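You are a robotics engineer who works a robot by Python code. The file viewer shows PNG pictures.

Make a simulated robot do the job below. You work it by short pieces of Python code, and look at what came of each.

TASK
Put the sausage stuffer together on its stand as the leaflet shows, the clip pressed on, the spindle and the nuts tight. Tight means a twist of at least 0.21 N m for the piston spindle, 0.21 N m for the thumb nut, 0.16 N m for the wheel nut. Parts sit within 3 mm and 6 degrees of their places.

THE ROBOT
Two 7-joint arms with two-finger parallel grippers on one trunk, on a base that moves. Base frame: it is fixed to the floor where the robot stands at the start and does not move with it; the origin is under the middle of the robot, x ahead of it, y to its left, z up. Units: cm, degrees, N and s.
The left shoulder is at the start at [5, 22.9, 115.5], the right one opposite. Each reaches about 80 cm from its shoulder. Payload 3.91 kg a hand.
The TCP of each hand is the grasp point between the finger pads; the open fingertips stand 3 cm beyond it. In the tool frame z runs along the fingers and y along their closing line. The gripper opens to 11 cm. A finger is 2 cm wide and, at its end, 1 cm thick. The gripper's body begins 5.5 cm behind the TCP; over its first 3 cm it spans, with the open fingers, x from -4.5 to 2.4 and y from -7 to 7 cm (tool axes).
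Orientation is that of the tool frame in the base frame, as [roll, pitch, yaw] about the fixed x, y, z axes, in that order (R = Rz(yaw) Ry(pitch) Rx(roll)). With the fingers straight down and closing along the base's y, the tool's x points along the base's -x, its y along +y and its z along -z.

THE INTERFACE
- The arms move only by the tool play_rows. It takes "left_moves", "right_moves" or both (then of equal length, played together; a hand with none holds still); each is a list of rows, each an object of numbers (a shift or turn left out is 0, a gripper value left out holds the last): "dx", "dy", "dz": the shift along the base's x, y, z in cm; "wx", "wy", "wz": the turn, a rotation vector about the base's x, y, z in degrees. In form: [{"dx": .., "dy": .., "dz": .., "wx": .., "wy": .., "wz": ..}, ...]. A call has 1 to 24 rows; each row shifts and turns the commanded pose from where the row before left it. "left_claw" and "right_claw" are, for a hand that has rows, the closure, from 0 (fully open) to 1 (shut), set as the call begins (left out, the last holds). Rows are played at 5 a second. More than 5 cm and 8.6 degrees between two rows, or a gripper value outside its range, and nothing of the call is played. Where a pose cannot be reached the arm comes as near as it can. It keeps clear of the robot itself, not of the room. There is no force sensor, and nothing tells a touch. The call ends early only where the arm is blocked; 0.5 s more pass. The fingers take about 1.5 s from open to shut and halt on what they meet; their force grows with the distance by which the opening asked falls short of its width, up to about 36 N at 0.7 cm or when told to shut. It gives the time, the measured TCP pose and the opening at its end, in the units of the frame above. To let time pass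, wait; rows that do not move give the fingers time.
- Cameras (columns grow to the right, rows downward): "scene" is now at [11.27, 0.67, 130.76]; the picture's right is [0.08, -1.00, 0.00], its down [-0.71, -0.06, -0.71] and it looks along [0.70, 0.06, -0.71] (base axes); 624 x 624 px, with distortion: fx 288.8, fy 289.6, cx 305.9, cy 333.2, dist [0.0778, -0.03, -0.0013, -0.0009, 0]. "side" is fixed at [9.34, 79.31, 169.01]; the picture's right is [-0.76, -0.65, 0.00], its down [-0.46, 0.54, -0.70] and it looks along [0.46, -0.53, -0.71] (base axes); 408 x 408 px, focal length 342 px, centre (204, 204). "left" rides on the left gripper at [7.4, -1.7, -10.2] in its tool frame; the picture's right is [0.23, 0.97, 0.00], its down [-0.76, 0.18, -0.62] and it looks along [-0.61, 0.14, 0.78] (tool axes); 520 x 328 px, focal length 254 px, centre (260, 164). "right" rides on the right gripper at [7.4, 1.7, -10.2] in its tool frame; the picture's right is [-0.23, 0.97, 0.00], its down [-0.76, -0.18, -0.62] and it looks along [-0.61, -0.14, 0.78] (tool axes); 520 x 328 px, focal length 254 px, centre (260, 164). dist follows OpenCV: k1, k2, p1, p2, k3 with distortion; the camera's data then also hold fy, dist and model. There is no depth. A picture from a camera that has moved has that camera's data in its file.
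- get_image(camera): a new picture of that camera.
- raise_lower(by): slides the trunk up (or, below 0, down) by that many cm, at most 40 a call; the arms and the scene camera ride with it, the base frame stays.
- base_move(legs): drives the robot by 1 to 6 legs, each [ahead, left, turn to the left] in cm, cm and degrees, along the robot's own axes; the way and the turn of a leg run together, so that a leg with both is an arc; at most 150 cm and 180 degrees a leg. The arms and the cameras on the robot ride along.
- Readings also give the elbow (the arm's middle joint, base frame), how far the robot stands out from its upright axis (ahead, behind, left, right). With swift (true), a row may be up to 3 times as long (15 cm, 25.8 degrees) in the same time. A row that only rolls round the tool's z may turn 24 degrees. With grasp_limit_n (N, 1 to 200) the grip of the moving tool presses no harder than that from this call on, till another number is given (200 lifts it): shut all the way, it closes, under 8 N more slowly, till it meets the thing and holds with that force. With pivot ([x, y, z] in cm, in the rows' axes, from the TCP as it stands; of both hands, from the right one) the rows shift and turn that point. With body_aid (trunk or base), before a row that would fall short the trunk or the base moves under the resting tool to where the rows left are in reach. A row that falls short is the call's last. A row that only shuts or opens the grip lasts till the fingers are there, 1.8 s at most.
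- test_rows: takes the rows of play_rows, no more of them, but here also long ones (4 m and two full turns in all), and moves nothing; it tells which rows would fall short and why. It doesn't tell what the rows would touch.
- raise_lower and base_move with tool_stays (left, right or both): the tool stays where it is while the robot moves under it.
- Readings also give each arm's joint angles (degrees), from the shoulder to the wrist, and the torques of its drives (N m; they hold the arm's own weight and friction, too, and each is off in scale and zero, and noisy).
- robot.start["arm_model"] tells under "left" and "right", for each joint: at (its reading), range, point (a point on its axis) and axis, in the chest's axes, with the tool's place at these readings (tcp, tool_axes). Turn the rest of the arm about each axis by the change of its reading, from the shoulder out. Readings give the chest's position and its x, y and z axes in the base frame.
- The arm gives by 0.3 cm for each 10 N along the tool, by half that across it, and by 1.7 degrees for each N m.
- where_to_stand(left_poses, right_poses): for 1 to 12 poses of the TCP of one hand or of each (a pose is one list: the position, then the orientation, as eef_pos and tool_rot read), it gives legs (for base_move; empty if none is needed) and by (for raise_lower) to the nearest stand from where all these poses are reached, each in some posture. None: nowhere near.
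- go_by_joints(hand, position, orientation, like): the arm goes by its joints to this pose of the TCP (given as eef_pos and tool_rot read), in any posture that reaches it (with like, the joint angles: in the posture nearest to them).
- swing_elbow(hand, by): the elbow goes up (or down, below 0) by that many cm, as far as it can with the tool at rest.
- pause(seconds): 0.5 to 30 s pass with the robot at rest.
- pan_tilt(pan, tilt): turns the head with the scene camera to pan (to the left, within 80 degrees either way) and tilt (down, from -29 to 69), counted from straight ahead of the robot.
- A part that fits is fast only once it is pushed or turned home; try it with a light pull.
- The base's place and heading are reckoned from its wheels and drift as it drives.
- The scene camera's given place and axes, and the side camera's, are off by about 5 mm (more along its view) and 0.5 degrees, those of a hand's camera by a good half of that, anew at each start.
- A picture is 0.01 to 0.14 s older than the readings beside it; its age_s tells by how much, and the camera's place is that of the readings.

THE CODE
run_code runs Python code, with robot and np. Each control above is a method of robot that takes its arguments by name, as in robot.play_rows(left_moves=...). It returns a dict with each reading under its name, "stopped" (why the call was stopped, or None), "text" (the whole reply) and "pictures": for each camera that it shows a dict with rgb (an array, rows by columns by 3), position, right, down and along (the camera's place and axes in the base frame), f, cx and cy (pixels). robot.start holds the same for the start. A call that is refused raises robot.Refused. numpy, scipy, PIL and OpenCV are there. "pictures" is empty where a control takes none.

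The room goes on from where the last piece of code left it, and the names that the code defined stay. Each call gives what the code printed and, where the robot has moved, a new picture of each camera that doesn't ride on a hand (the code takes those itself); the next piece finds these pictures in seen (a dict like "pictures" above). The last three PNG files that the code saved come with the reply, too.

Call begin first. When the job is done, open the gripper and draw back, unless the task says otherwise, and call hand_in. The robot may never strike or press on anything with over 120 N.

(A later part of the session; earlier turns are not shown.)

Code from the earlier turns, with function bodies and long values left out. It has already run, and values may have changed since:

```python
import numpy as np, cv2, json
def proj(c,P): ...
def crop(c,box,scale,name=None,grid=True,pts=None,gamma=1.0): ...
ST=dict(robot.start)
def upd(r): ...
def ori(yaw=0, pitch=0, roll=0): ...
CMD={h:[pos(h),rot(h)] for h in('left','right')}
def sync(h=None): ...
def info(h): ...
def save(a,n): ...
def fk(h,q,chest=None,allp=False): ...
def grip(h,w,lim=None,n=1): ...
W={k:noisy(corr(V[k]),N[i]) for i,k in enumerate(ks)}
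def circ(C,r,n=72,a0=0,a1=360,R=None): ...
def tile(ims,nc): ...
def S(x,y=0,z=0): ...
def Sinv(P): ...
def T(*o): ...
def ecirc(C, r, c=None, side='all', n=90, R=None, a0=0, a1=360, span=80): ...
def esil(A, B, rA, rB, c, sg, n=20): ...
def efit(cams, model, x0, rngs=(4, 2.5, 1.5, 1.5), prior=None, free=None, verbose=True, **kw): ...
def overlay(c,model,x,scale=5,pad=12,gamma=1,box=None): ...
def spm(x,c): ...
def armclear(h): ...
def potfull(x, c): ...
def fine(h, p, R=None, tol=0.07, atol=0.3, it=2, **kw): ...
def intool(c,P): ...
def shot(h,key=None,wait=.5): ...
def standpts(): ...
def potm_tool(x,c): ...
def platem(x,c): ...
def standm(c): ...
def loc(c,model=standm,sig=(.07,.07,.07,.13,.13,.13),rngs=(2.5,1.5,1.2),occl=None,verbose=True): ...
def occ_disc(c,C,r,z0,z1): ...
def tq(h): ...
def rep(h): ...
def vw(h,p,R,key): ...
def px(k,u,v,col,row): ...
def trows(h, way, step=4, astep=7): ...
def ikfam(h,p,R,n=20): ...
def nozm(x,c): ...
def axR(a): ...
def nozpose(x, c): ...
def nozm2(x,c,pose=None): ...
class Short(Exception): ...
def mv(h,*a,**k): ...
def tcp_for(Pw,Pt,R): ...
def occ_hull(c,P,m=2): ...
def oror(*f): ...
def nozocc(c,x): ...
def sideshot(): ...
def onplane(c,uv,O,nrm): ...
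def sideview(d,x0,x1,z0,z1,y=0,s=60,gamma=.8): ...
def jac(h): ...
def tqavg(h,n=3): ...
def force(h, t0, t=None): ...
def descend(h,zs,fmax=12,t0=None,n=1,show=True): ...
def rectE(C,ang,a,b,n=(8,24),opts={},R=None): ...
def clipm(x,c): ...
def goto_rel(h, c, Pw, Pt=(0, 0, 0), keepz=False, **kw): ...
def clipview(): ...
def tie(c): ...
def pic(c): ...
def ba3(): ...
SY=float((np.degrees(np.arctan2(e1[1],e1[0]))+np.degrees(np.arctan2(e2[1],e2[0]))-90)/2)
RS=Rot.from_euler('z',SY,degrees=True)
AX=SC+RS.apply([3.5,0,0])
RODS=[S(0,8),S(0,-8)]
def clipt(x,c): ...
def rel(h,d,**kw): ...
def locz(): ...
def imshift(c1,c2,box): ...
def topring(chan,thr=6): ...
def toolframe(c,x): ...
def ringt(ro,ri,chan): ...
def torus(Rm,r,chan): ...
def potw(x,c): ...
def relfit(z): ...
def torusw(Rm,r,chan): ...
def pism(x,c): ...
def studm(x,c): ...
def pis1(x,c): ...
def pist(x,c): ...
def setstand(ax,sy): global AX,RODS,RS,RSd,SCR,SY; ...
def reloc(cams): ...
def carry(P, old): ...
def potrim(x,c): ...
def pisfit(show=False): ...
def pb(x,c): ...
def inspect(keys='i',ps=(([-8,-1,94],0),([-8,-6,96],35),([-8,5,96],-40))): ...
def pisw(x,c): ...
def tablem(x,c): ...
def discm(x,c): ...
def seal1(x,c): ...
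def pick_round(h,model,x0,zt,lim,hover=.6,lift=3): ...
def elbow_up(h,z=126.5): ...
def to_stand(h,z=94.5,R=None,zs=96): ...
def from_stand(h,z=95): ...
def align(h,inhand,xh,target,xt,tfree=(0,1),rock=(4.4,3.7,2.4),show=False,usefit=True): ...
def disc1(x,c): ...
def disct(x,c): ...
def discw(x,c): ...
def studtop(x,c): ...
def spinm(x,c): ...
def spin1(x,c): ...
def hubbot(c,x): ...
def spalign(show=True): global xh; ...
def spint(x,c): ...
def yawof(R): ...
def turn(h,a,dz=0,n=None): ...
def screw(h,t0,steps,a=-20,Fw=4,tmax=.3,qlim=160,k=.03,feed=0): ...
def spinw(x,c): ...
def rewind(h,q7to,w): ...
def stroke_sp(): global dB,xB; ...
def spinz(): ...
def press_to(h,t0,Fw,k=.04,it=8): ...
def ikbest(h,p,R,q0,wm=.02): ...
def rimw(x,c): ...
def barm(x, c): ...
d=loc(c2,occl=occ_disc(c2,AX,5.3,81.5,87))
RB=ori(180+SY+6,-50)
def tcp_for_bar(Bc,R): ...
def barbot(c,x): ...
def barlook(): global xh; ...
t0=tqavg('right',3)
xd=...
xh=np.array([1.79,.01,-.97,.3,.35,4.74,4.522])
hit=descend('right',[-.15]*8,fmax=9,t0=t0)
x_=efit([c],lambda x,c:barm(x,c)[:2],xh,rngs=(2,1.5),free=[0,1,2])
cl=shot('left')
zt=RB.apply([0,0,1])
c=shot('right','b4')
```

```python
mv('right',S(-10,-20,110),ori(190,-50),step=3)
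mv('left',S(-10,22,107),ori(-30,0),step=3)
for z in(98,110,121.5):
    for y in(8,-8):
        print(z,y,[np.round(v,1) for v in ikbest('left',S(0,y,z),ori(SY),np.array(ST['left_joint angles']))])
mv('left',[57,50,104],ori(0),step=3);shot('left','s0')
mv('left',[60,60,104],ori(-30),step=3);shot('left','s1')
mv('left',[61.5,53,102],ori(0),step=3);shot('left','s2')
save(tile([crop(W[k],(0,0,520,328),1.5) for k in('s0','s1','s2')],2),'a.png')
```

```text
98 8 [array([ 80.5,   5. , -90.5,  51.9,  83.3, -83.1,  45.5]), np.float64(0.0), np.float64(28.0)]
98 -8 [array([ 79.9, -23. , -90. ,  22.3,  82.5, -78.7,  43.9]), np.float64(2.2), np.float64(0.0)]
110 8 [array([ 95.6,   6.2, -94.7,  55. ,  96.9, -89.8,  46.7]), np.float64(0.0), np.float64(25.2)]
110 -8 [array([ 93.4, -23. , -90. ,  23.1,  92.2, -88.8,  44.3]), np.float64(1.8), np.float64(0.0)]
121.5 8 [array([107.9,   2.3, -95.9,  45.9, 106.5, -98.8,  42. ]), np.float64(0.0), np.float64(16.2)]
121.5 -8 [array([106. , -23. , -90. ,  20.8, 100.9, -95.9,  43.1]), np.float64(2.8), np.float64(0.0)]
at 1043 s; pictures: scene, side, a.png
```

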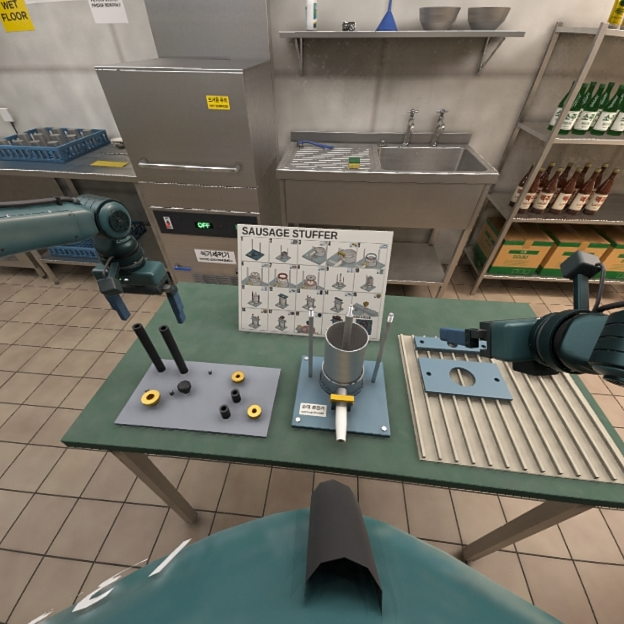

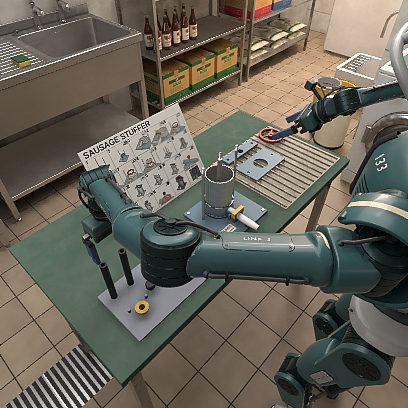

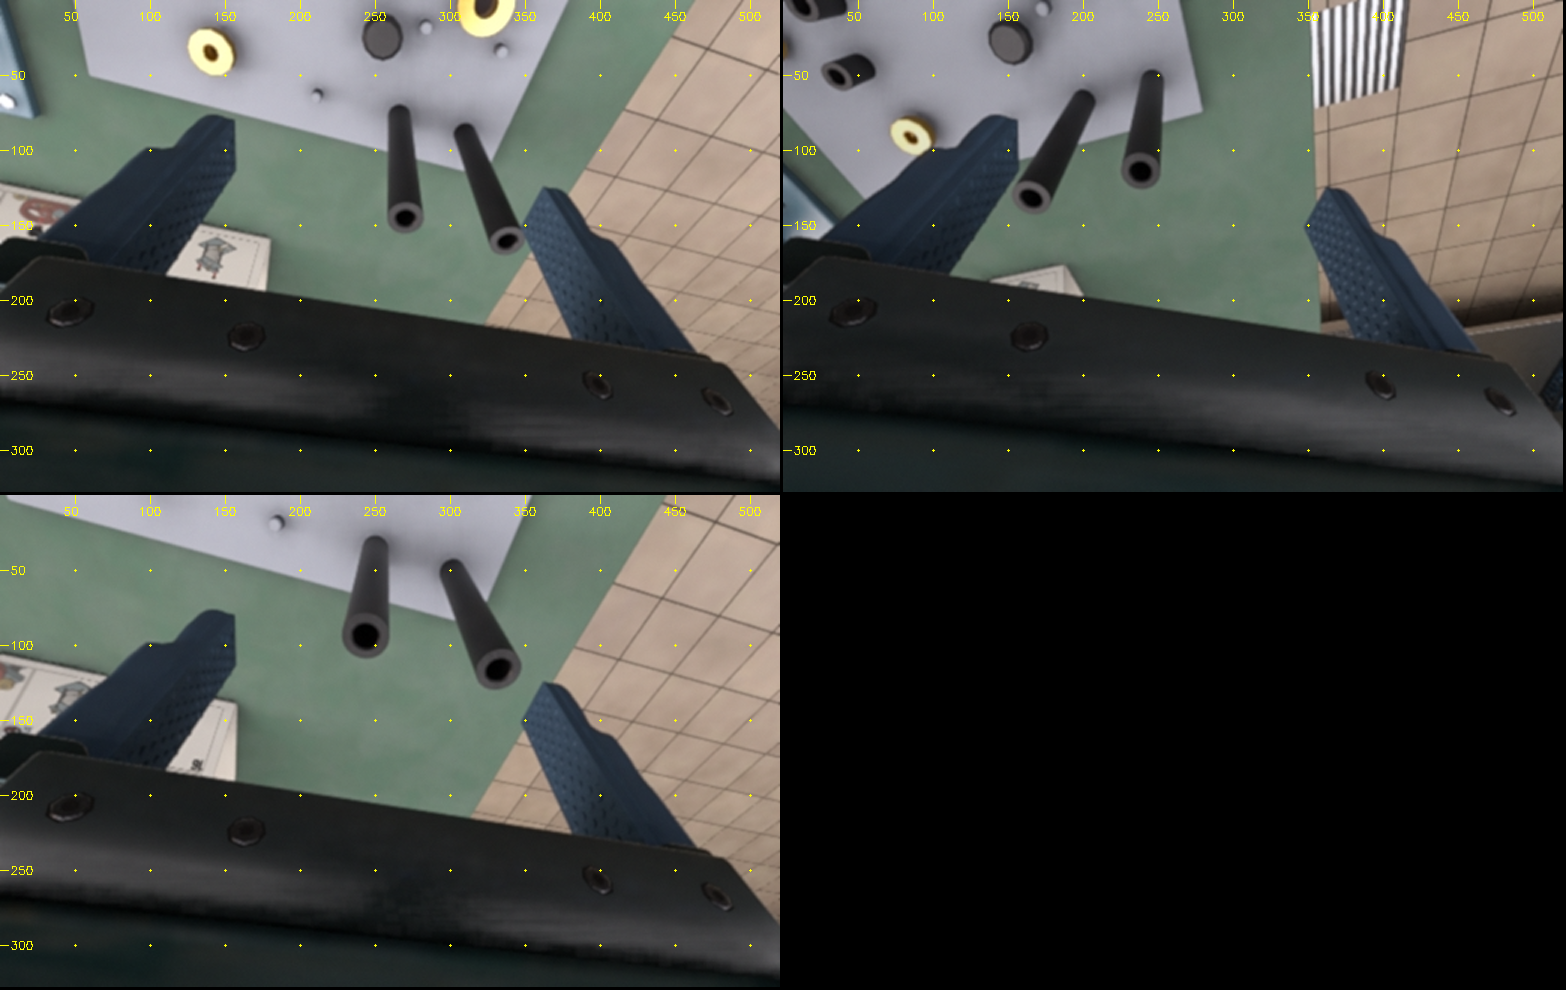

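```python
Pa,e=T(('s0',(270,145)),('s1',(166,131)),('s2',(244,93.5)));print(Pa,e)
Pb,e=T(('s0',(338,160.5)),('s1',(238.5,114)),('s2',(332,116)));print(Pb,e)
def slw(x,c):
    C=x[:3];B=np.array([x[0],x[1],80.7])
    return [(*ecirc(C,x[4],n=30),{'pol':1}),ecirc(C,x[3],c,'far',n=30,span=70)]+[esil(B,C,x[3],x[3],c,sg,20) for sg in(-1,1)]+[ecirc(B,x[3],c,'near',n=20,span=60)]
cams=[W[k] for k in('s0','s1','s2')]
xa=efit(cams,slw,[*Pa,1,.6],rngs=(3,2,1.5));xb2=efit(cams,slw,[*Pb,1,.6],rngs=(3,2,1.5))
save(tile([overlay(c,lambda x,c:slw(xa,c)+slw(xb2,c),None,4,pad=10) for c in cams],3),'b.png')
for b in((10,-6),(14,-6),(14,-12),(10,-12),(8,-8)):
    o=[]
    for P in(S(0,8,98),S(0,8,121.5),S(0,-8,98),S(0,-8,121.5),np.array([61.8,58,97]),np.array([50,56,84])):
        q,e,m=ikbest('left',P-[b[0],b[1],0],ori(SY),np.array(ST['left_joint angles']));o.append((round(float(e),1),round(m)))
    print(b,o)
```

```text
[61.42 51.91 96.17] [1.2, 0.7, 1.4]
[61.64 57.92 96.23] [1.1, 0.4, 1.6]
fit [61.439, 51.827, 96.167, 0.967, 0.568] n 267 med 0.27
fit [61.679, 57.88, 96.129, 0.974, 0.565] n 262 med 0.21
(10, -6) [(0.0, 35), (0.0, 22), (0.0, 23), (0.0, 21), (0.0, 36), (0.0, 50)]
(14, -6) [(0.0, 35), (0.0, 23), (0.0, 25), (0.0, 23), (0.0, 36), (0.0, 43)]
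(14, -12) [(0.0, 35), (0.0, 22), (0.0, 35), (0.0, 24), (0.0, 37), (0.0, 53)]
(10, -12) [(0.0, 35), (0.0, 21), (0.0, 33), (0.0, 22), (0.0, 35), (0.0, 57)]
(8, -8) [(0.0, 34), (0.0, 21), (0.0, 25), (0.0, 20), (0.0, 35), (0.0, 55)]
at 1043 s; pictures: b.png
```

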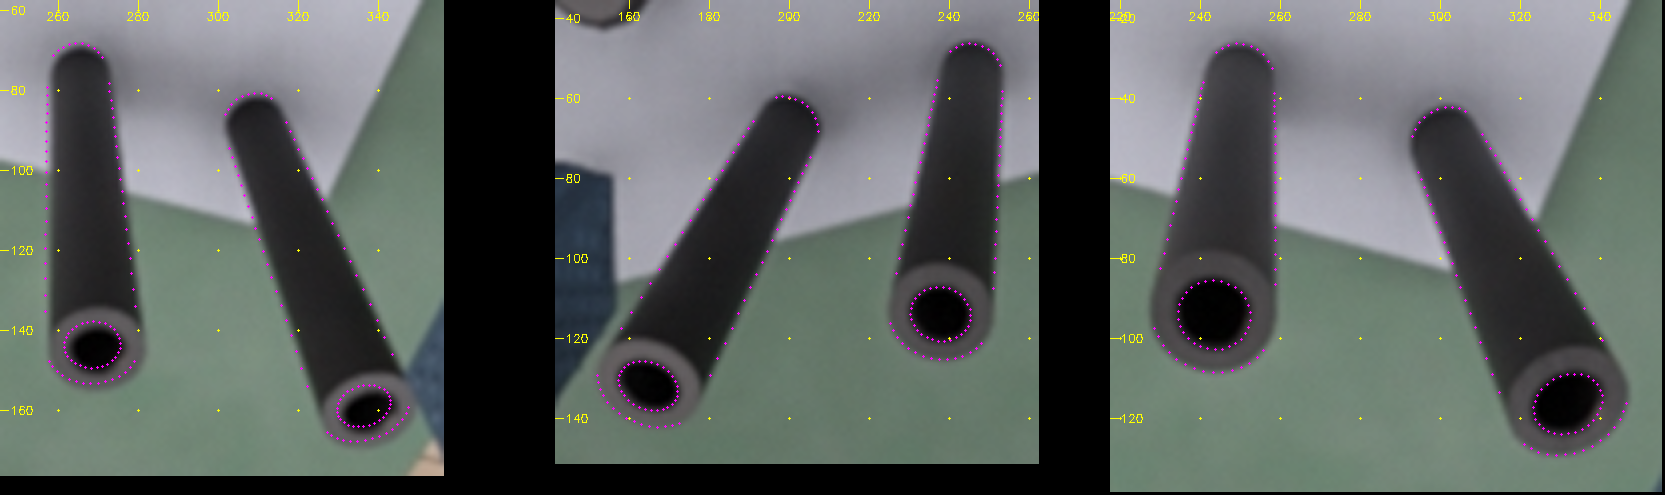

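```python
mv('left',[46,52,110],ori(0),step=4)
r=upd(robot.base_move(legs=[[12,-10,0]]));print(r['stopped'],ST['robot x, y, heading']);sync('left');sync('right')
grip('left',11)
mv('left',S(-9,8,111),ori(SY),step=4);c1=shot('left')
mv('left',S(-9,0,111),ori(SY+15),step=4);c2=shot('left')
mv('right',S(-6,-14,112),ori(215,-50),step=3);c3=shot('right')
old=reloc([c1,c2,c3])
def occS(c): return oror(occ_disc(c,AX,5.3,81.5,86),occ_disc(c,AX,4.8,85,96.9),occ_disc(c,AX,.9,96,105.2))
ds=[loc(c,occl=occS(c)) for c in(c1,c2,c3)]
save(tile([crop(c,(0,0,520,328),1.5,pts=proj(c,np.vstack([standpts()]+[circ(r+[0,0,103.75],.4,10) for r in RODS]))) for c in ds],2),'a.png');info('left');info('right')
```

```text
None [15.7, 5.43, -0.5]
reloc [61.17 11.06 -2.24 -0.08] 3 rms 0.37781648240924176 shift [-0.27  0.27  0.  ] -0.08408869277187092
loc [-0.08  0.06  0.08 -0.07  0.07 -0.15] n 167 scr 1 tcp [ -8.84   7.91 111.33]
loc [-0.01  0.04  0.06 -0.01  0.   -0.09] n 184 scr 1 tcp [ -8.86  -0.15 111.1 ]
loc [ 0.04  0.03  0.01  0.05 -0.1  -0.08] n 90 scr 1 tcp [ -5.68 -14.25 112.08]
left [ 52.28  11.23 111.01] [-179.8   -0.3 -167.3] w 10.98 q [111.1, 25.8, -105.2, 115.8, 105.2, -76.7, 98.7] tq [11.97, 0.75, 5.92, -1.42, -0.05, -0.03, -0.03]
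right [ 54.92  -3.05 112.04] [-180.  -50.   35.] w 10.33 q [82.5, 54.9, -88.0, 143.8, 40.8, -63.7, -116.3] tq [12.06, 1.15, 3.49, 0.63, -0.77, 0.56, 0.01]
at 1053 s; pictures: scene, side, a.png
```

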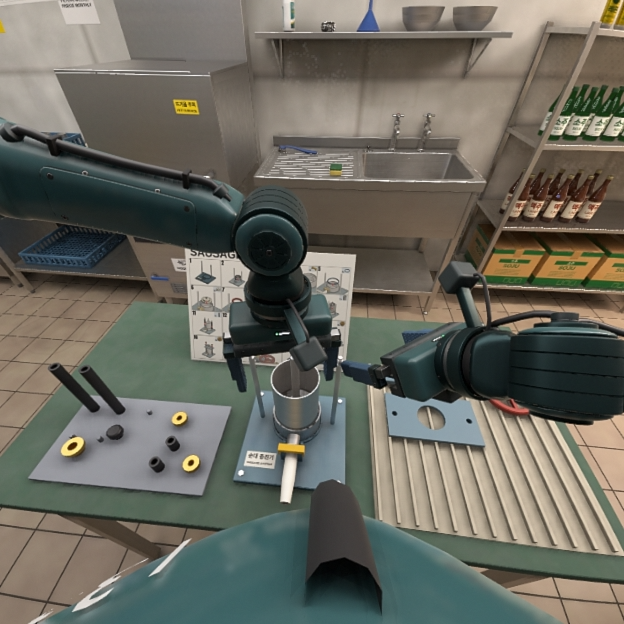

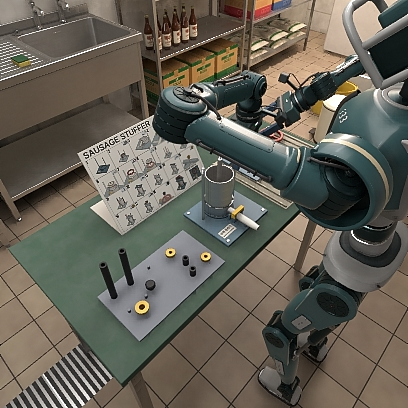

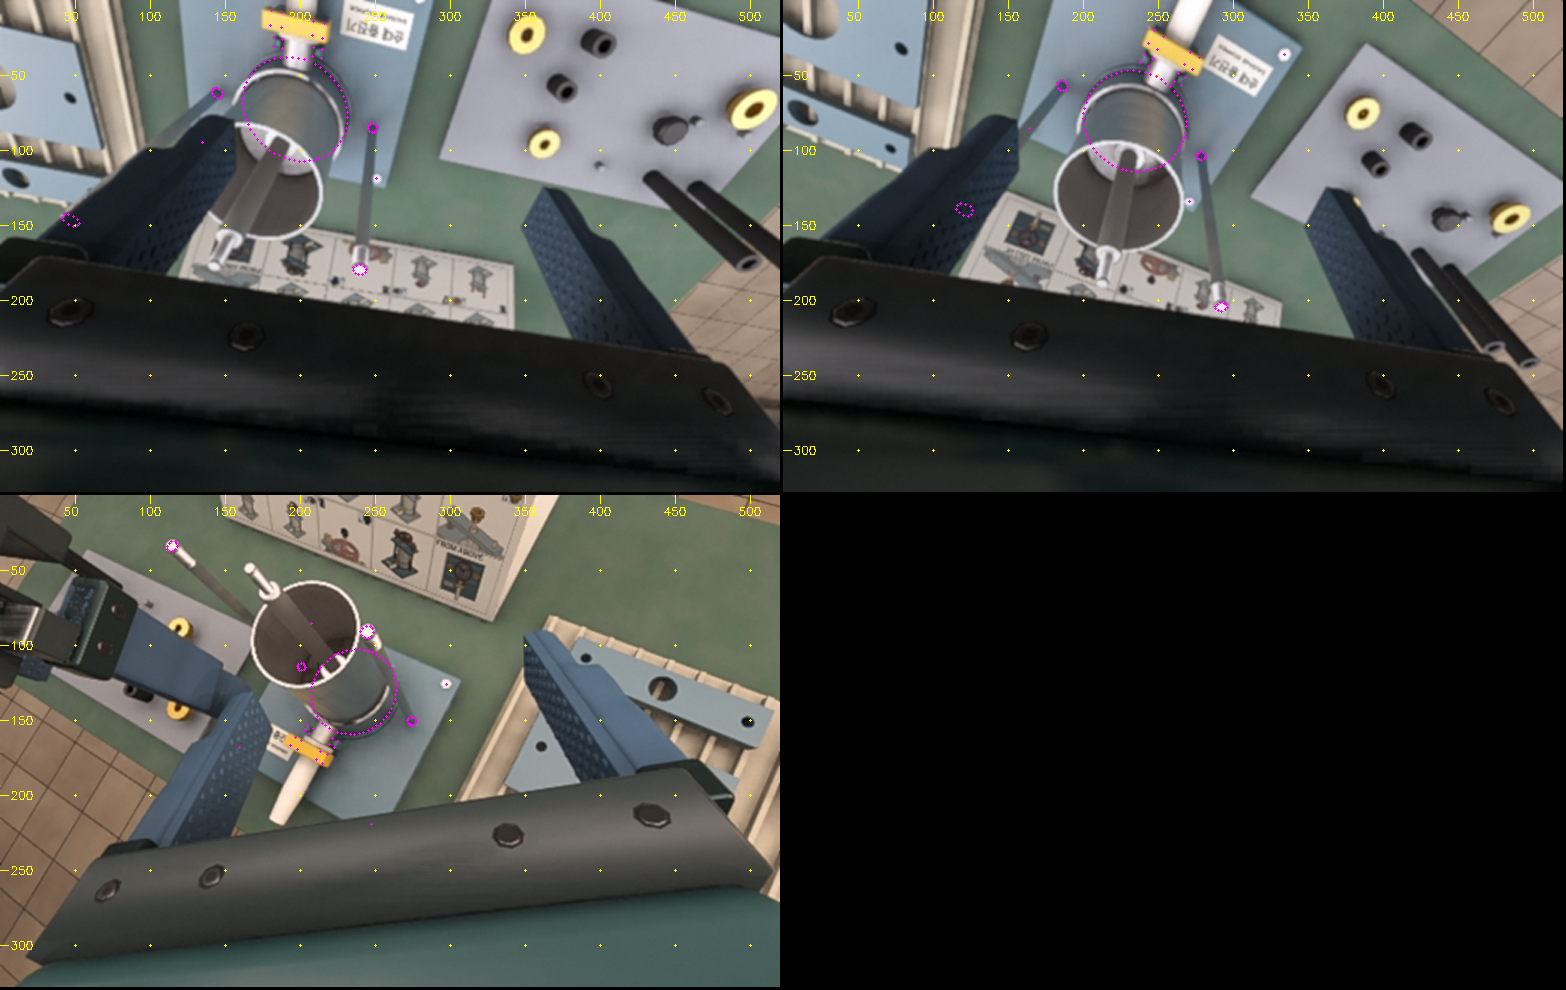

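```python
RO=ori(255,-78);PO=S(-4,-24,104)
print(trows('right',[(S(-6,-24,112),ori(215,-50)),(PO,RO)]))
mv('right',S(-6,-24,112),ori(215,-50),step=3);mv('right',PO,RO,step=3);info('right');grip('right',11)
c=shot('right');d=loc(c,occl=occS(c))
xa[:3]=carry(xa[:3],old);xb2[:3]=carry(xb2[:3],old);print(xa,xb2)
mv('left',[56,40,111],ori(0),step=4);grip('left',4.0);mv('left',[xa[0],xa[1],102],ori(0),step=3)
cl=shot('left');xa=efit([cl],slw,xa,rngs=(5,3,2,1.5),free=[0,1]);print(intool(cl,xa[:3]))
save(tile([crop(d,(0,0,520,328),1.5,pts=proj(d,np.vstack([circ(r+[0,0,103.75],.4,10) for r in RODS]))),overlay(cl,slw,xa,3,pad=50)],2),'a.png')
```

```text
right hand would fall short: row 1, 3, 5, 7, 10 (row 1: joint 4 at its end (1 is at the shoulder); short by 0.9 cm and 0.0 degrees; another posture of the arm reaches the last pose; with body_aid the robot looks for a place from which the rows are in reach)
Traceback (most recent call last):
  File "code140", line 3, in <module>
    mv('right',S(-6,-24,112),ori(215,-50),step=3);mv('right',PO,RO,step=3);info('right');grip('right',11)
    ~~^^^^^^^^^^^^^^^^^^^^^^^^^^^^^^^^^^^^^^^^^^^
  File "code50", line 4, in mv
    r=_mv(h,*a,**k)
  File "code49", line 13, in mv
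    sync(h); raise Short(f"{h} stopped={r['stopped']} {head} err {e} {ea} q {ST[h+'_joint angles']}")
             ^^^^^^^^^^^^^^^^^^^^^^^^^^^^^^^^^^^^^^^^^^^^^^^^^^^^^^^^^^^^^^^^^^^^^^^^^^^^^^^^^^^^^^^^
Short: right stopped=None  err [0.7  9.64 0.04] [0. 0. 0.] q [82.5, 54.9, -88.0, 143.8, 40.7, -63.7, -116.3]
at 1054 s; pictures: scene, side
```

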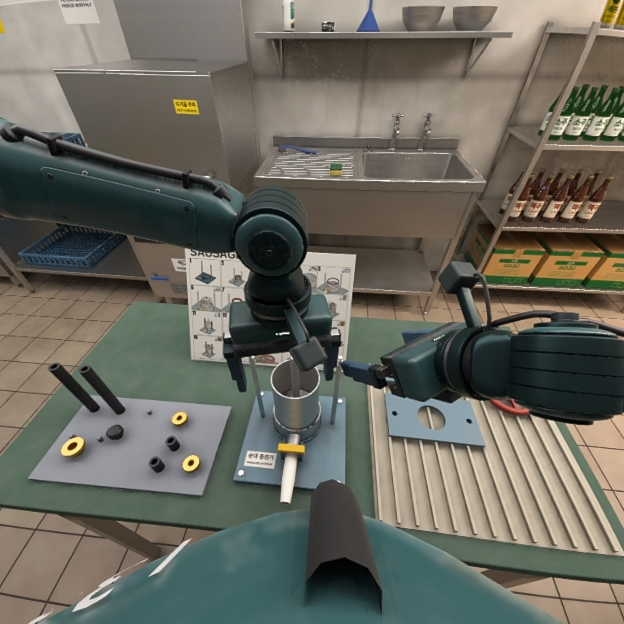

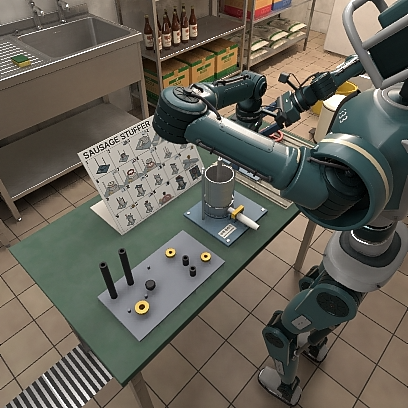

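```python
def go(h,way,step=3,**k):
    t=trows(h,way)
    if 'every row is in reach' not in t: raise Short(t)
    for p,R in way: mv(h,p,R,step=step,**k)
RO=ori(262,-78);PO=S(0,-24,104)
for way in([(S(2,-24,112),ori(215,-50)),(PO,RO)],[(S(2,-24,110),ori(235,-50)),(PO,RO)]):
    print(trows('right',way))
print(ikbest('right',PO,RO,np.array(ST['right_joint angles'])))
```

```text
right hand would fall short: row 16, 17, 18, 19, 20, 21 (row 16: joint 7 at its end (1 is at the shoulder); short by 0.5 cm and 4.0 degrees; another posture of the arm reaches the last pose; with body_aid the robot looks for a place from which the rows are in reach)
right hand would fall short: row 10, 11, 12, 13, 14, 15, 16, 17, 18, 19, 20, 21, 22, 23, 24 (row 10: joint 7 at its end (1 is at the shoulder); short by 0.4 cm and 1.0 degrees; another posture of the arm reaches the last pose; with body_aid the robot looks for a place from which the rows are in reach)
(array([ 29.66,  60.11, -45.13,  96.87, -36.51,  54.35, -90.75]), np.float64(0.0006824404974757095), np.float64(47.12608643060776))
at 1054 s; pictures: scene, side
```

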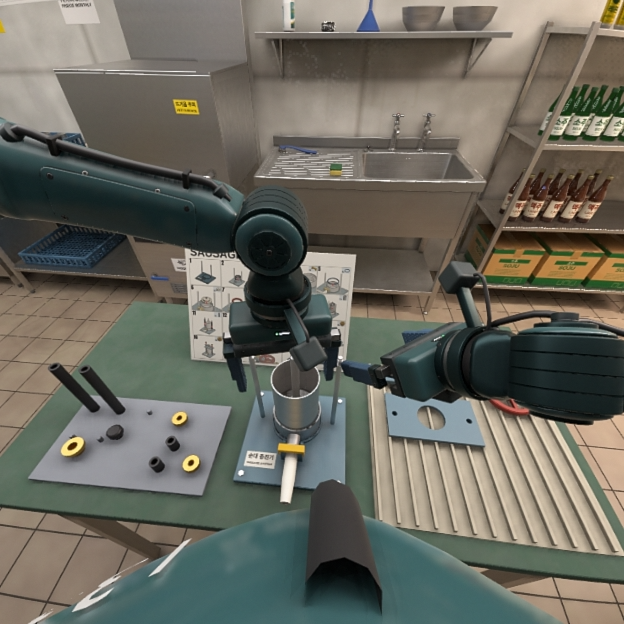

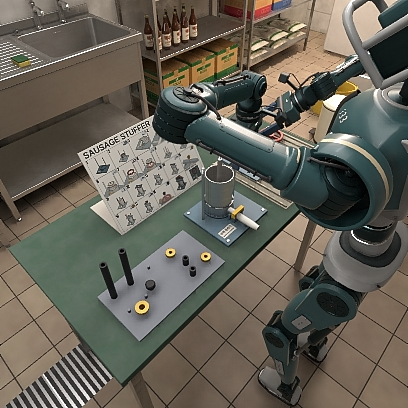

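```python
def gbj(h,p,R,q0):
    q,e,m=ikbest(h,np.array(p,float),R,np.array(q0,float));print(np.round(q),round(e,2),round(m),'elbow',fk(h,q,allp=True)[2][3])
    r=upd(robot.go_by_joints(hand=h,position=np.array(p,float).tolist(),orientation=R.as_euler('xyz',degrees=True).tolist(),like=q.tolist()));sync(h);info(h)
    if r['stopped']: raise Short(r['stopped'])
go('left',[([54,40,111],ori(0))],step=4)
go('right',[(S(3,-24,113),ori(215,-50)),(S(3,-34,114),ori(215,-50))])
gbj('right',S(0,-34,113),RO,[30,60,-45,97,-36,54,-91])
go('right',[(PO,RO)]);info('right');grip('right',11)
c=shot('right');d=loc(c,occl=occS(c))
xa[:3]=carry(xa[:3],old);xb2[:3]=carry(xb2[:3],old);print(xa,xb2)
grip('left',4.0);go('left',[([xa[0],xa[1],103],ori(0))])
cl=shot('left');xa=efit([cl],slw,xa,rngs=(5,3,2,1.5),free=[0,1]);print(intool(cl,xa[:3]))
save(tile([crop(d,(0,0,520,328),1.5,pts=proj(d,np.vstack([circ(r+[0,0,103.75],.4,10) for r in RODS]))),overlay(cl,slw,xa,3,pad=50)],2),'a.png')
```

```text
Traceback (most recent call last):
  File "code142", line 6, in <module>
    go('right',[(S(3,-24,113),ori(215,-50)),(S(3,-34,114),ori(215,-50))])
    ~~^^^^^^^^^^^^^^^^^^^^^^^^^^^^^^^^^^^^^^^^^^^^^^^^^^^^^^^^^^^^^^^^^^^
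  File "code141", line 3, in go
    if 'every row is in reach' not in t: raise Short(t)
                                         ^^^^^^^^^^^^^^
Short: right hand would fall short: row 23 (row 23: joint 7 at its end (1 is at the shoulder); short by 0.4 cm and 0.0 degrees; another posture of the arm reaches the last pose; with body_aid the robot looks for a place from which the rows are in reach)
at 1056 s; pictures: scene, side
```

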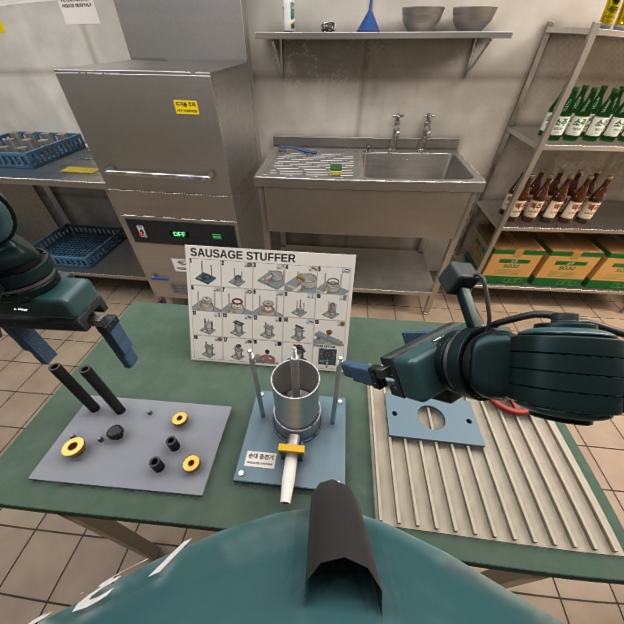

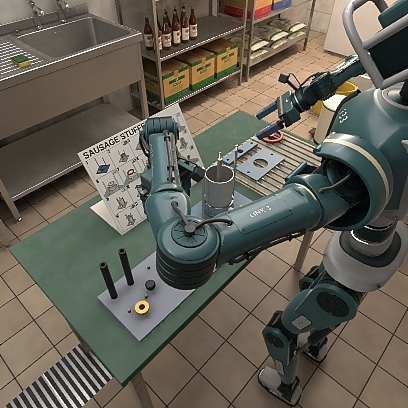

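```python
go('right',[(S(3,-24,113),ori(205,-50)),(S(3,-32,114),ori(195,-50))])
gbj('right',S(0,-34,113),RO,[30,60,-45,97,-36,54,-91])
go('right',[(PO,RO)]);info('right');grip('right',11)
c=shot('right');d=loc(c,occl=occS(c))
xa[:3]=carry(xa[:3],old);xb2[:3]=carry(xb2[:3],old);print(xa,xb2)
grip('left',4.0);go('left',[([xa[0],xa[1],103],ori(0))])
cl=shot('left');xa=efit([cl],slw,xa,rngs=(5,3,2,1.5),free=[0,1]);print(intool(cl,xa[:3]))
save(tile([crop(d,(0,0,520,328),1.5,pts=proj(d,np.vstack([circ(r+[0,0,103.75],.4,10) for r in RODS]))),overlay(cl,slw,xa,3,pad=50)],2),'a.png')
```

```text
[ 36.  74. -42.  94. -24.  68. -90.] 0.0 47 elbow [ 27.73 -46.45 119.56]
right [ 59.94 -22.86 112.93] [179.1 -77.8  83. ] w 10.33 q [34.3, 73.7, -40.0, 93.5, -25.3, 68.3, -89.2] tq [12.42, 10.07, 4.46, 1.41, 1.17, 0.04, 0.04]
right [ 60.25 -12.93 104.09] [-179.2  -78.1   81.2] w 10.33 q [30.5, 60.5, -46.4, 96.8, -35.4, 54.1, -91.4] tq [13.53, 8.71, 4.1, 3.63, 1.06, 0.1, 0.08]
loc [-0.03  0.03  0.11  0.07  0.02 -0.11] n 96 scr 1 tcp [ -0.02 -23.98 104.14]
[61.23 52.09 96.17  0.97  0.57] [61.48 58.15 96.13  0.97  0.56]
fit [61.185, 51.994, 96.167, 0.967, 0.568] n 95 med 0.12
[-0.02 -0.06  7.07]
at 1068 s; pictures: scene, side, a.png
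```

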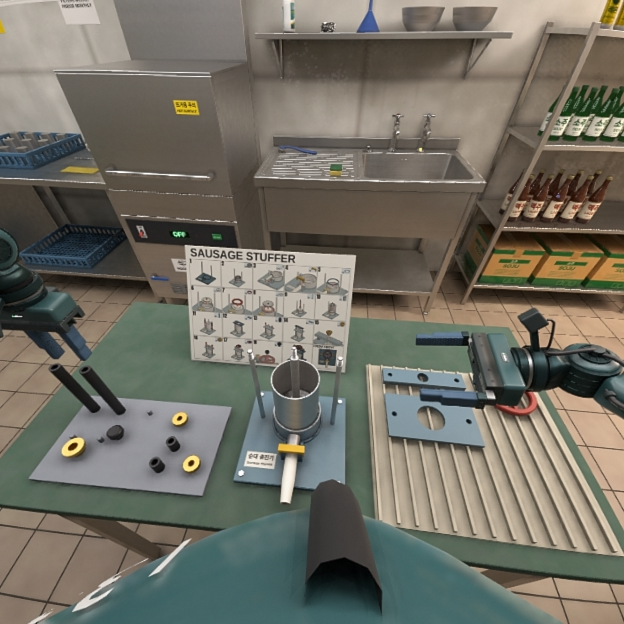

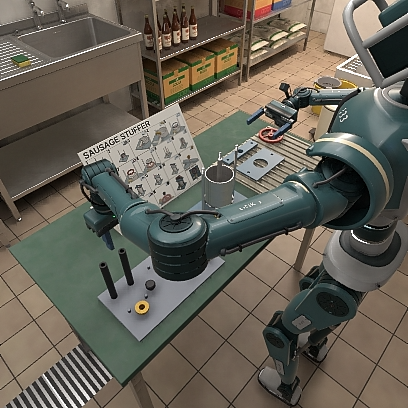

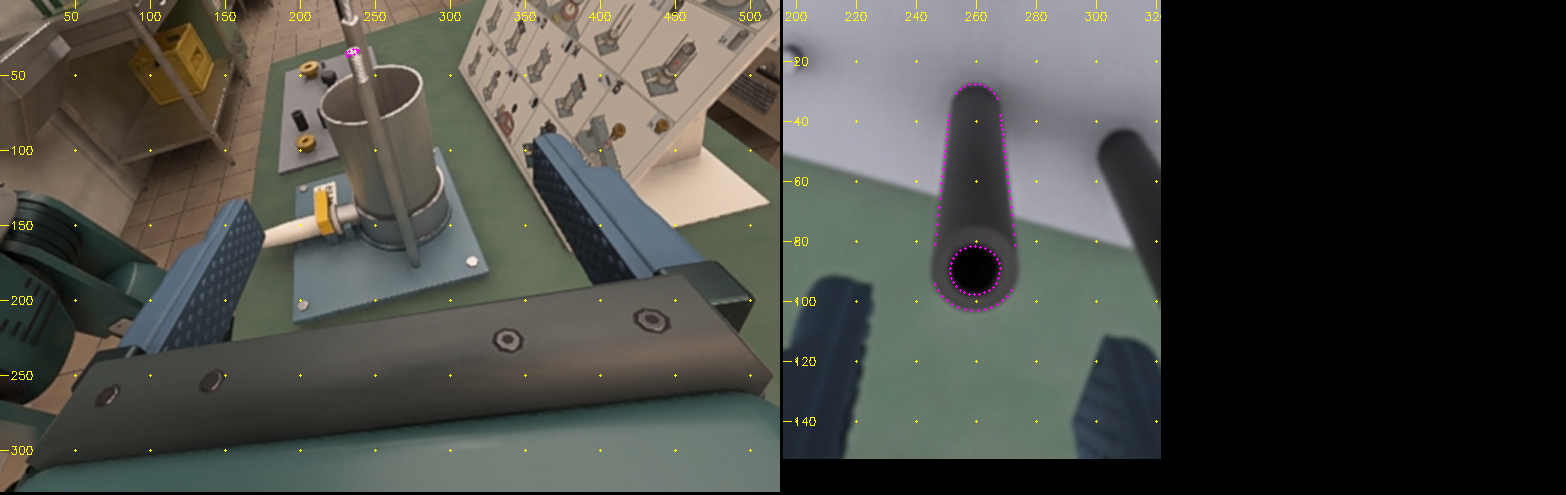

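```python
RO=ori(246,-86);PO=S(-8,-22,104)
go('right',[(PO,RO)])
def slm(x,c): return slw(np.r_[x[:3],.98,.58],c)
def slt(x,c):
    C,Rr=toolframe(c,x);B=C+Rr.apply([0,0,-SLL])
    return [(*ecirc(C,.58,n=30,R=Rr),{'pol':1}),ecirc(C,.98,c,'far',n=30,span=60,R=Rr)]+[esil(B,C,.98,.98,c,sg,24) for sg in(-1,1)]+[ecirc(B,.98,c,'near',n=24,span=70,R=Rr)]
SLL=15.47
c=pick_round('left',slm,xa,1.65,200,lift=5)
xh=efit([c],slt,[0,0,1.65,0,0],rngs=(3,2,1.5));info('left')
save(overlay(c,slt,xh,5,pad=35),'a.png')
```

```text
[-0.04 -0.05  7.11]
[ 0.06 -0.05  3.42]
[-0.03 -0.07  1.55] [-0.37  0.12  1.28]
w 1.89
fit [0.093, -0.003, 1.656, -0.416, -0.179] n 85 med 0.15
left [ 61.24  51.96 102.92] [-179.9   -0.2 -180. ] w 1.89 q [103.7, 72.5, -116.0, 88.6, 94.7, -77.3, 15.0] tq [9.87, -2.36, 6.46, -0.53, -0.03, -0.06, -0.01]
at 1078 s; pictures: scene, side, a.png
```

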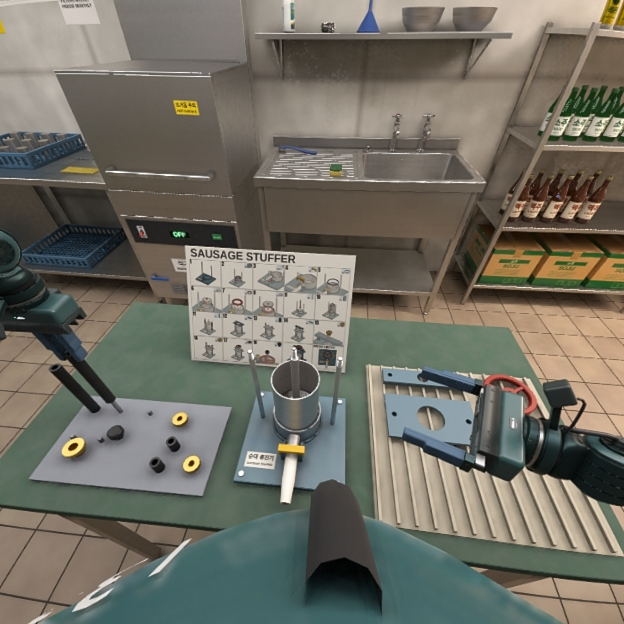

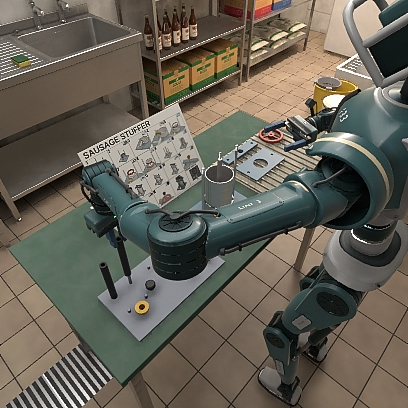

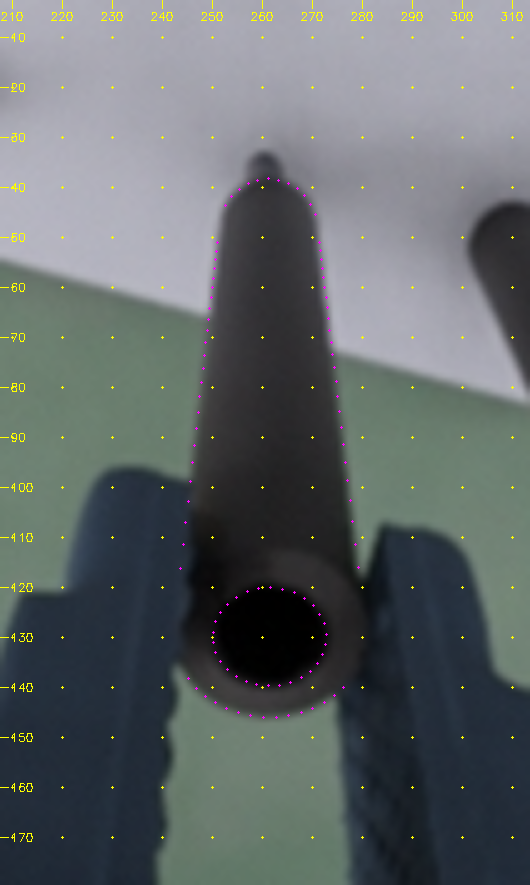

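```python
rel('left',[0,0,8],step=2)
def slbot(c,x):
    C,Rr=toolframe(c,x);return C+Rr.apply([0,0,-SLL]),Rr.as_rotvec(degrees=True)
def tcp_for_sl(B,R,x):
    c={'tcp':np.zeros(3),'R':R};return np.array(B)-slbot(c,x)[0]
RL=ori(SY)
p=CMD['left'][0]
go('left',[([p[0],p[1],123],ori(0)),(S(-5,12,123),RL),(S(-5,-8,123),RL),(tcp_for_sl(S(0,-8,104.8),RL,xh),RL)]);info('left')
def occV(c,r): return oror(occS(c),occ_disc(c,r,1.2,103.5,122))
cl=shot('left');xh=efit([cl],slt,xh,rngs=(2,1.5));dl=loc(cl,occl=occV(cl,RODS[1]));print(Sinv(slbot(dl,xh)[0]),slbot(dl,xh)[1])
cr=shot('right');dr=loc(cr,occl=occV(cr,RODS[1]))
B=slbot(dl,xh)[0]
save(tile([crop(dl,(180,0,340,160),4,pts=proj(dl,np.vstack([circ(B,.98,24),circ(RODS[1]+[0,0,81.2],.48,12)]))),crop(dr,(140,0,380,160),4,pts=proj(dr,np.vstack([circ(B,.98,24),circ(RODS[1]+[0,0,103.75],.4,12)])))],2),'a.png')
```

```text
left [ 60.82   3.11 121.96] [-179.8    0.   177.7] w 1.89 q [118.0, 7.6, -100.4, 80.1, 118.5, -88.8, 67.8] tq [13.72, 2.29, 5.61, -2.66, -0.07, 0.06, -0.04]
fit [0.078, -0.003, 1.687, -0.384, -0.204] n 87 med 0.18
loc [-0.04  0.03  0.01  0.07  0.14 -0.06] n 72 scr 1 tcp [ -0.05  -7.9  122.01]
[ -0.11  -7.84 104.85] [ 0.25 -0.12 -2.36]
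loc [ 0.04  0.08  0.02  0.1  -0.07 -0.1 ] n 83 scr 1 tcp [ -8.01 -22.01 104.05]
at 1087 s; pictures: scene, side, a.png
```

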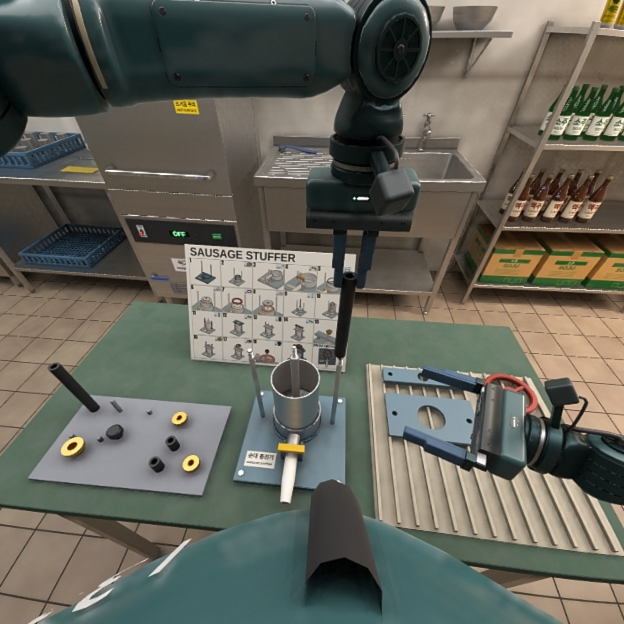

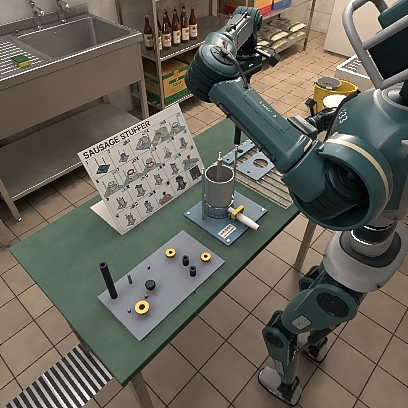

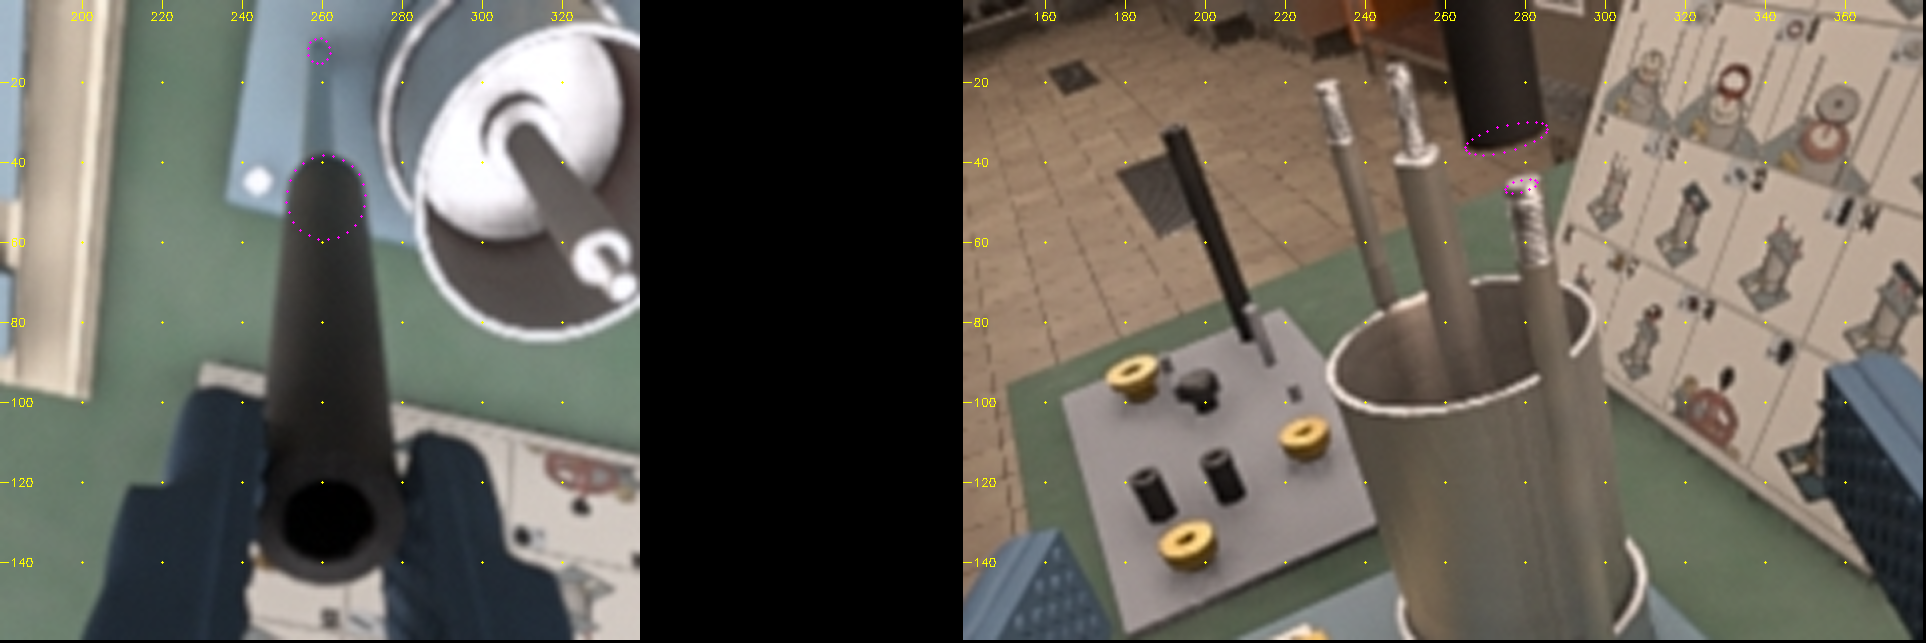

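```python
def latoff(c,P,z0,z1,r,rng=(2.5,1.5),tilt=False,**kw):
    # sideways offset (cm) of an upright cylinder from P, as seen from c
    v=np.array(P[:2])-np.array(c['position'][:2]);v/=np.linalg.norm(v);n=np.array([-v[1],v[0],0]);P=np.array([P[0],P[1],0.])
    def m(x,c): return [(*esil(P+n*x[0]+[0,0,z0],P+n*(x[0]+x[2])+[0,0,z1],x[1],x[1],c,sg,20),kw) for sg in(-1,1)]
    x=efit([c],m,[0,r,0],rngs=rng,free=[0,1,2] if tilt else [0,1],verbose=False);return x[0],x[1],n,m(x,c)
def sloff(rod,zb,show='a.png'):
    global xh
    cl=shot('left');xh=efit([cl],slt,xh,rngs=(2,1.5),verbose=False);dl=loc(cl,occl=occV(cl,rod),verbose=False);B=slbot(dl,xh)[0]
    cr=shot('right',wait=0);dr=loc(cr,occl=occV(cr,rod),verbose=False)
    a1,r1,n1,m1=latoff(dl,rod,84,93,.475);a2,r2,n2,m2=latoff(dr,rod,97.5,103,.475);b2,rb,_,m3=latoff(dr,rod,zb+.1,zb+2.5,.98,rng=(4,2.5,1.5))
    o1=(B-rod)@n1-a1;o2=b2-a2;e=np.linalg.solve(np.array([n1[:2],n2[:2]]),[o1,o2])
    print('B(left)',Sinv(B),'rod offs',round(a1,2),round(a2,2),'radii',round(r1,2),round(r2,2),round(rb,2),'off',RS.inv().apply([*e,0]),'xh',np.round(xh,2))
    if show:
        u=proj(dr,rod+[0,0,103.75]);save(tile([overlay(dl,lambda x,c:m1+slt(xh,c),None,5,box=(215,0,305,120)),overlay(dr,lambda x,c:m2+m3,None,5,box=(u[0]-45,0,u[0]+45,120))],2),show)
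    return np.r_[e,0]
e=sloff(RODS[1],104.85,None);rel('left',-e+[0,0,-.6]);e=sloff(RODS[1],104.25)
```

```text
B(left) [ -0.11  -7.84 104.87] rod offs 0.01 -0.07 radii 0.45 0.5 0.95 off [-0.19  0.13  0.  ] xh [ 0.08 -0.    1.68 -0.38 -0.22]
B(left) [  0.02  -8.08 104.31] rod offs 0.02 -0.07 radii 0.46 0.5 0.96 off [-0.06 -0.12  0.  ] xh [ 0.09 -0.01  1.68 -0.4  -0.21]
at 1089 s; pictures: scene, side, a.png
```

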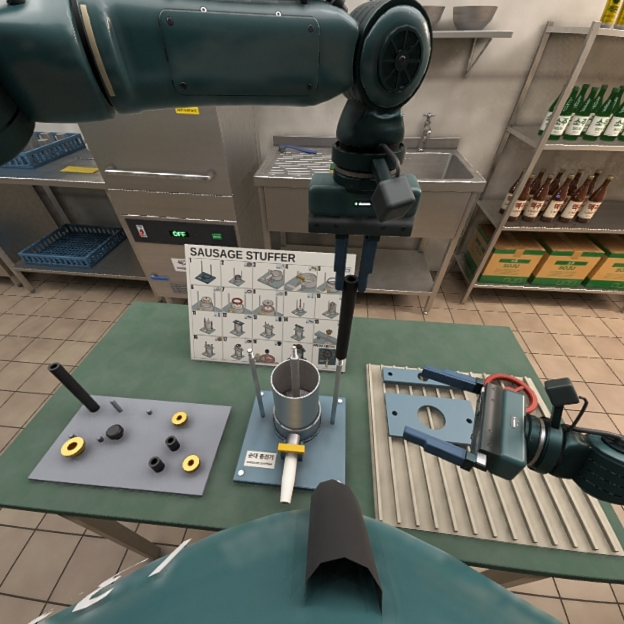

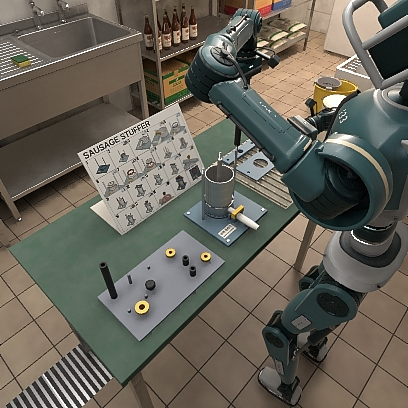

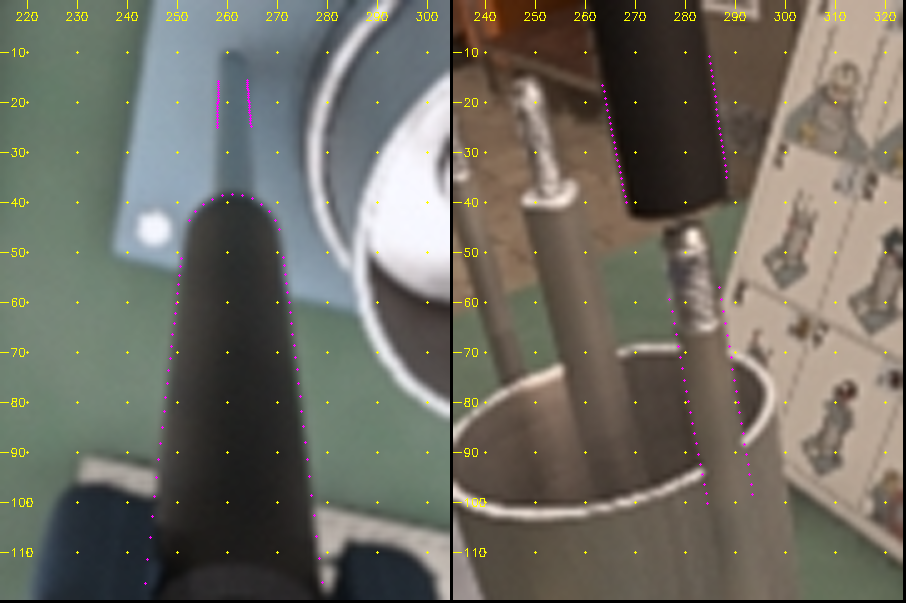

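```python
rel('left',-e*.65+[0,0,-.15]);e=sloff(RODS[1],104.1,None)
if np.linalg.norm(e)>.07: rel('left',-e*.6);e=sloff(RODS[1],104.1,None)
t0=tqavg('left',2)
hit=descend('left',[-.2,-.2,-.2,-.2,-.3,-.4],fmax=4,t0=t0);print(hit);e=sloff(RODS[1],103.9,'b.png')
```

```text
B(left) [  0.06  -8.09 104.24] rod offs 0.01 -0.07 radii 0.45 0.5 0.96 off [ 0.05 -0.11  0.  ] xh [ 0.09 -0.01  1.67 -0.41 -0.24]
B(left) [ -0.01  -7.98 104.22] rod offs -0.0 -0.08 radii 0.44 0.5 0.96 off [-0.05  0.02  0.  ] xh [ 0.08 -0.01  1.68 -0.4  -0.22]
cmd [  0.25  -8.09 120.98] meas [  0.09  -8.14 121.08] F [-0.8  0.1  0.9]
cmd [  0.25  -8.09 120.78] meas [ -0.01  -8.05 120.82] F [-0.2  0.2  0.9]
cmd [  0.25  -8.09 120.58] meas [  0.14  -8.07 120.8 ] F [-0.1 -0.2 -0. ]
cmd [  0.25  -8.09 120.38] meas [  0.14  -8.1  120.52] F [-0.1 -0.2  0.6]
cmd [  0.25  -8.09 120.08] meas [  0.19  -7.9  120.23] F [-0.1 -0.9  0.2]
cmd [  0.25  -8.09 119.68] meas [  0.06  -7.99 119.89] F [-0.1 -0.5  1.2]
False
B(left) [  0.1   -7.95 102.71] rod offs 0.01 -0.07 radii 0.45 0.5 0.96 off [0.05 0.02 0.  ] xh [ 0.1  -0.01  1.66 -0.34 -0.22]
at 1095 s; pictures: scene, side, b.png
```

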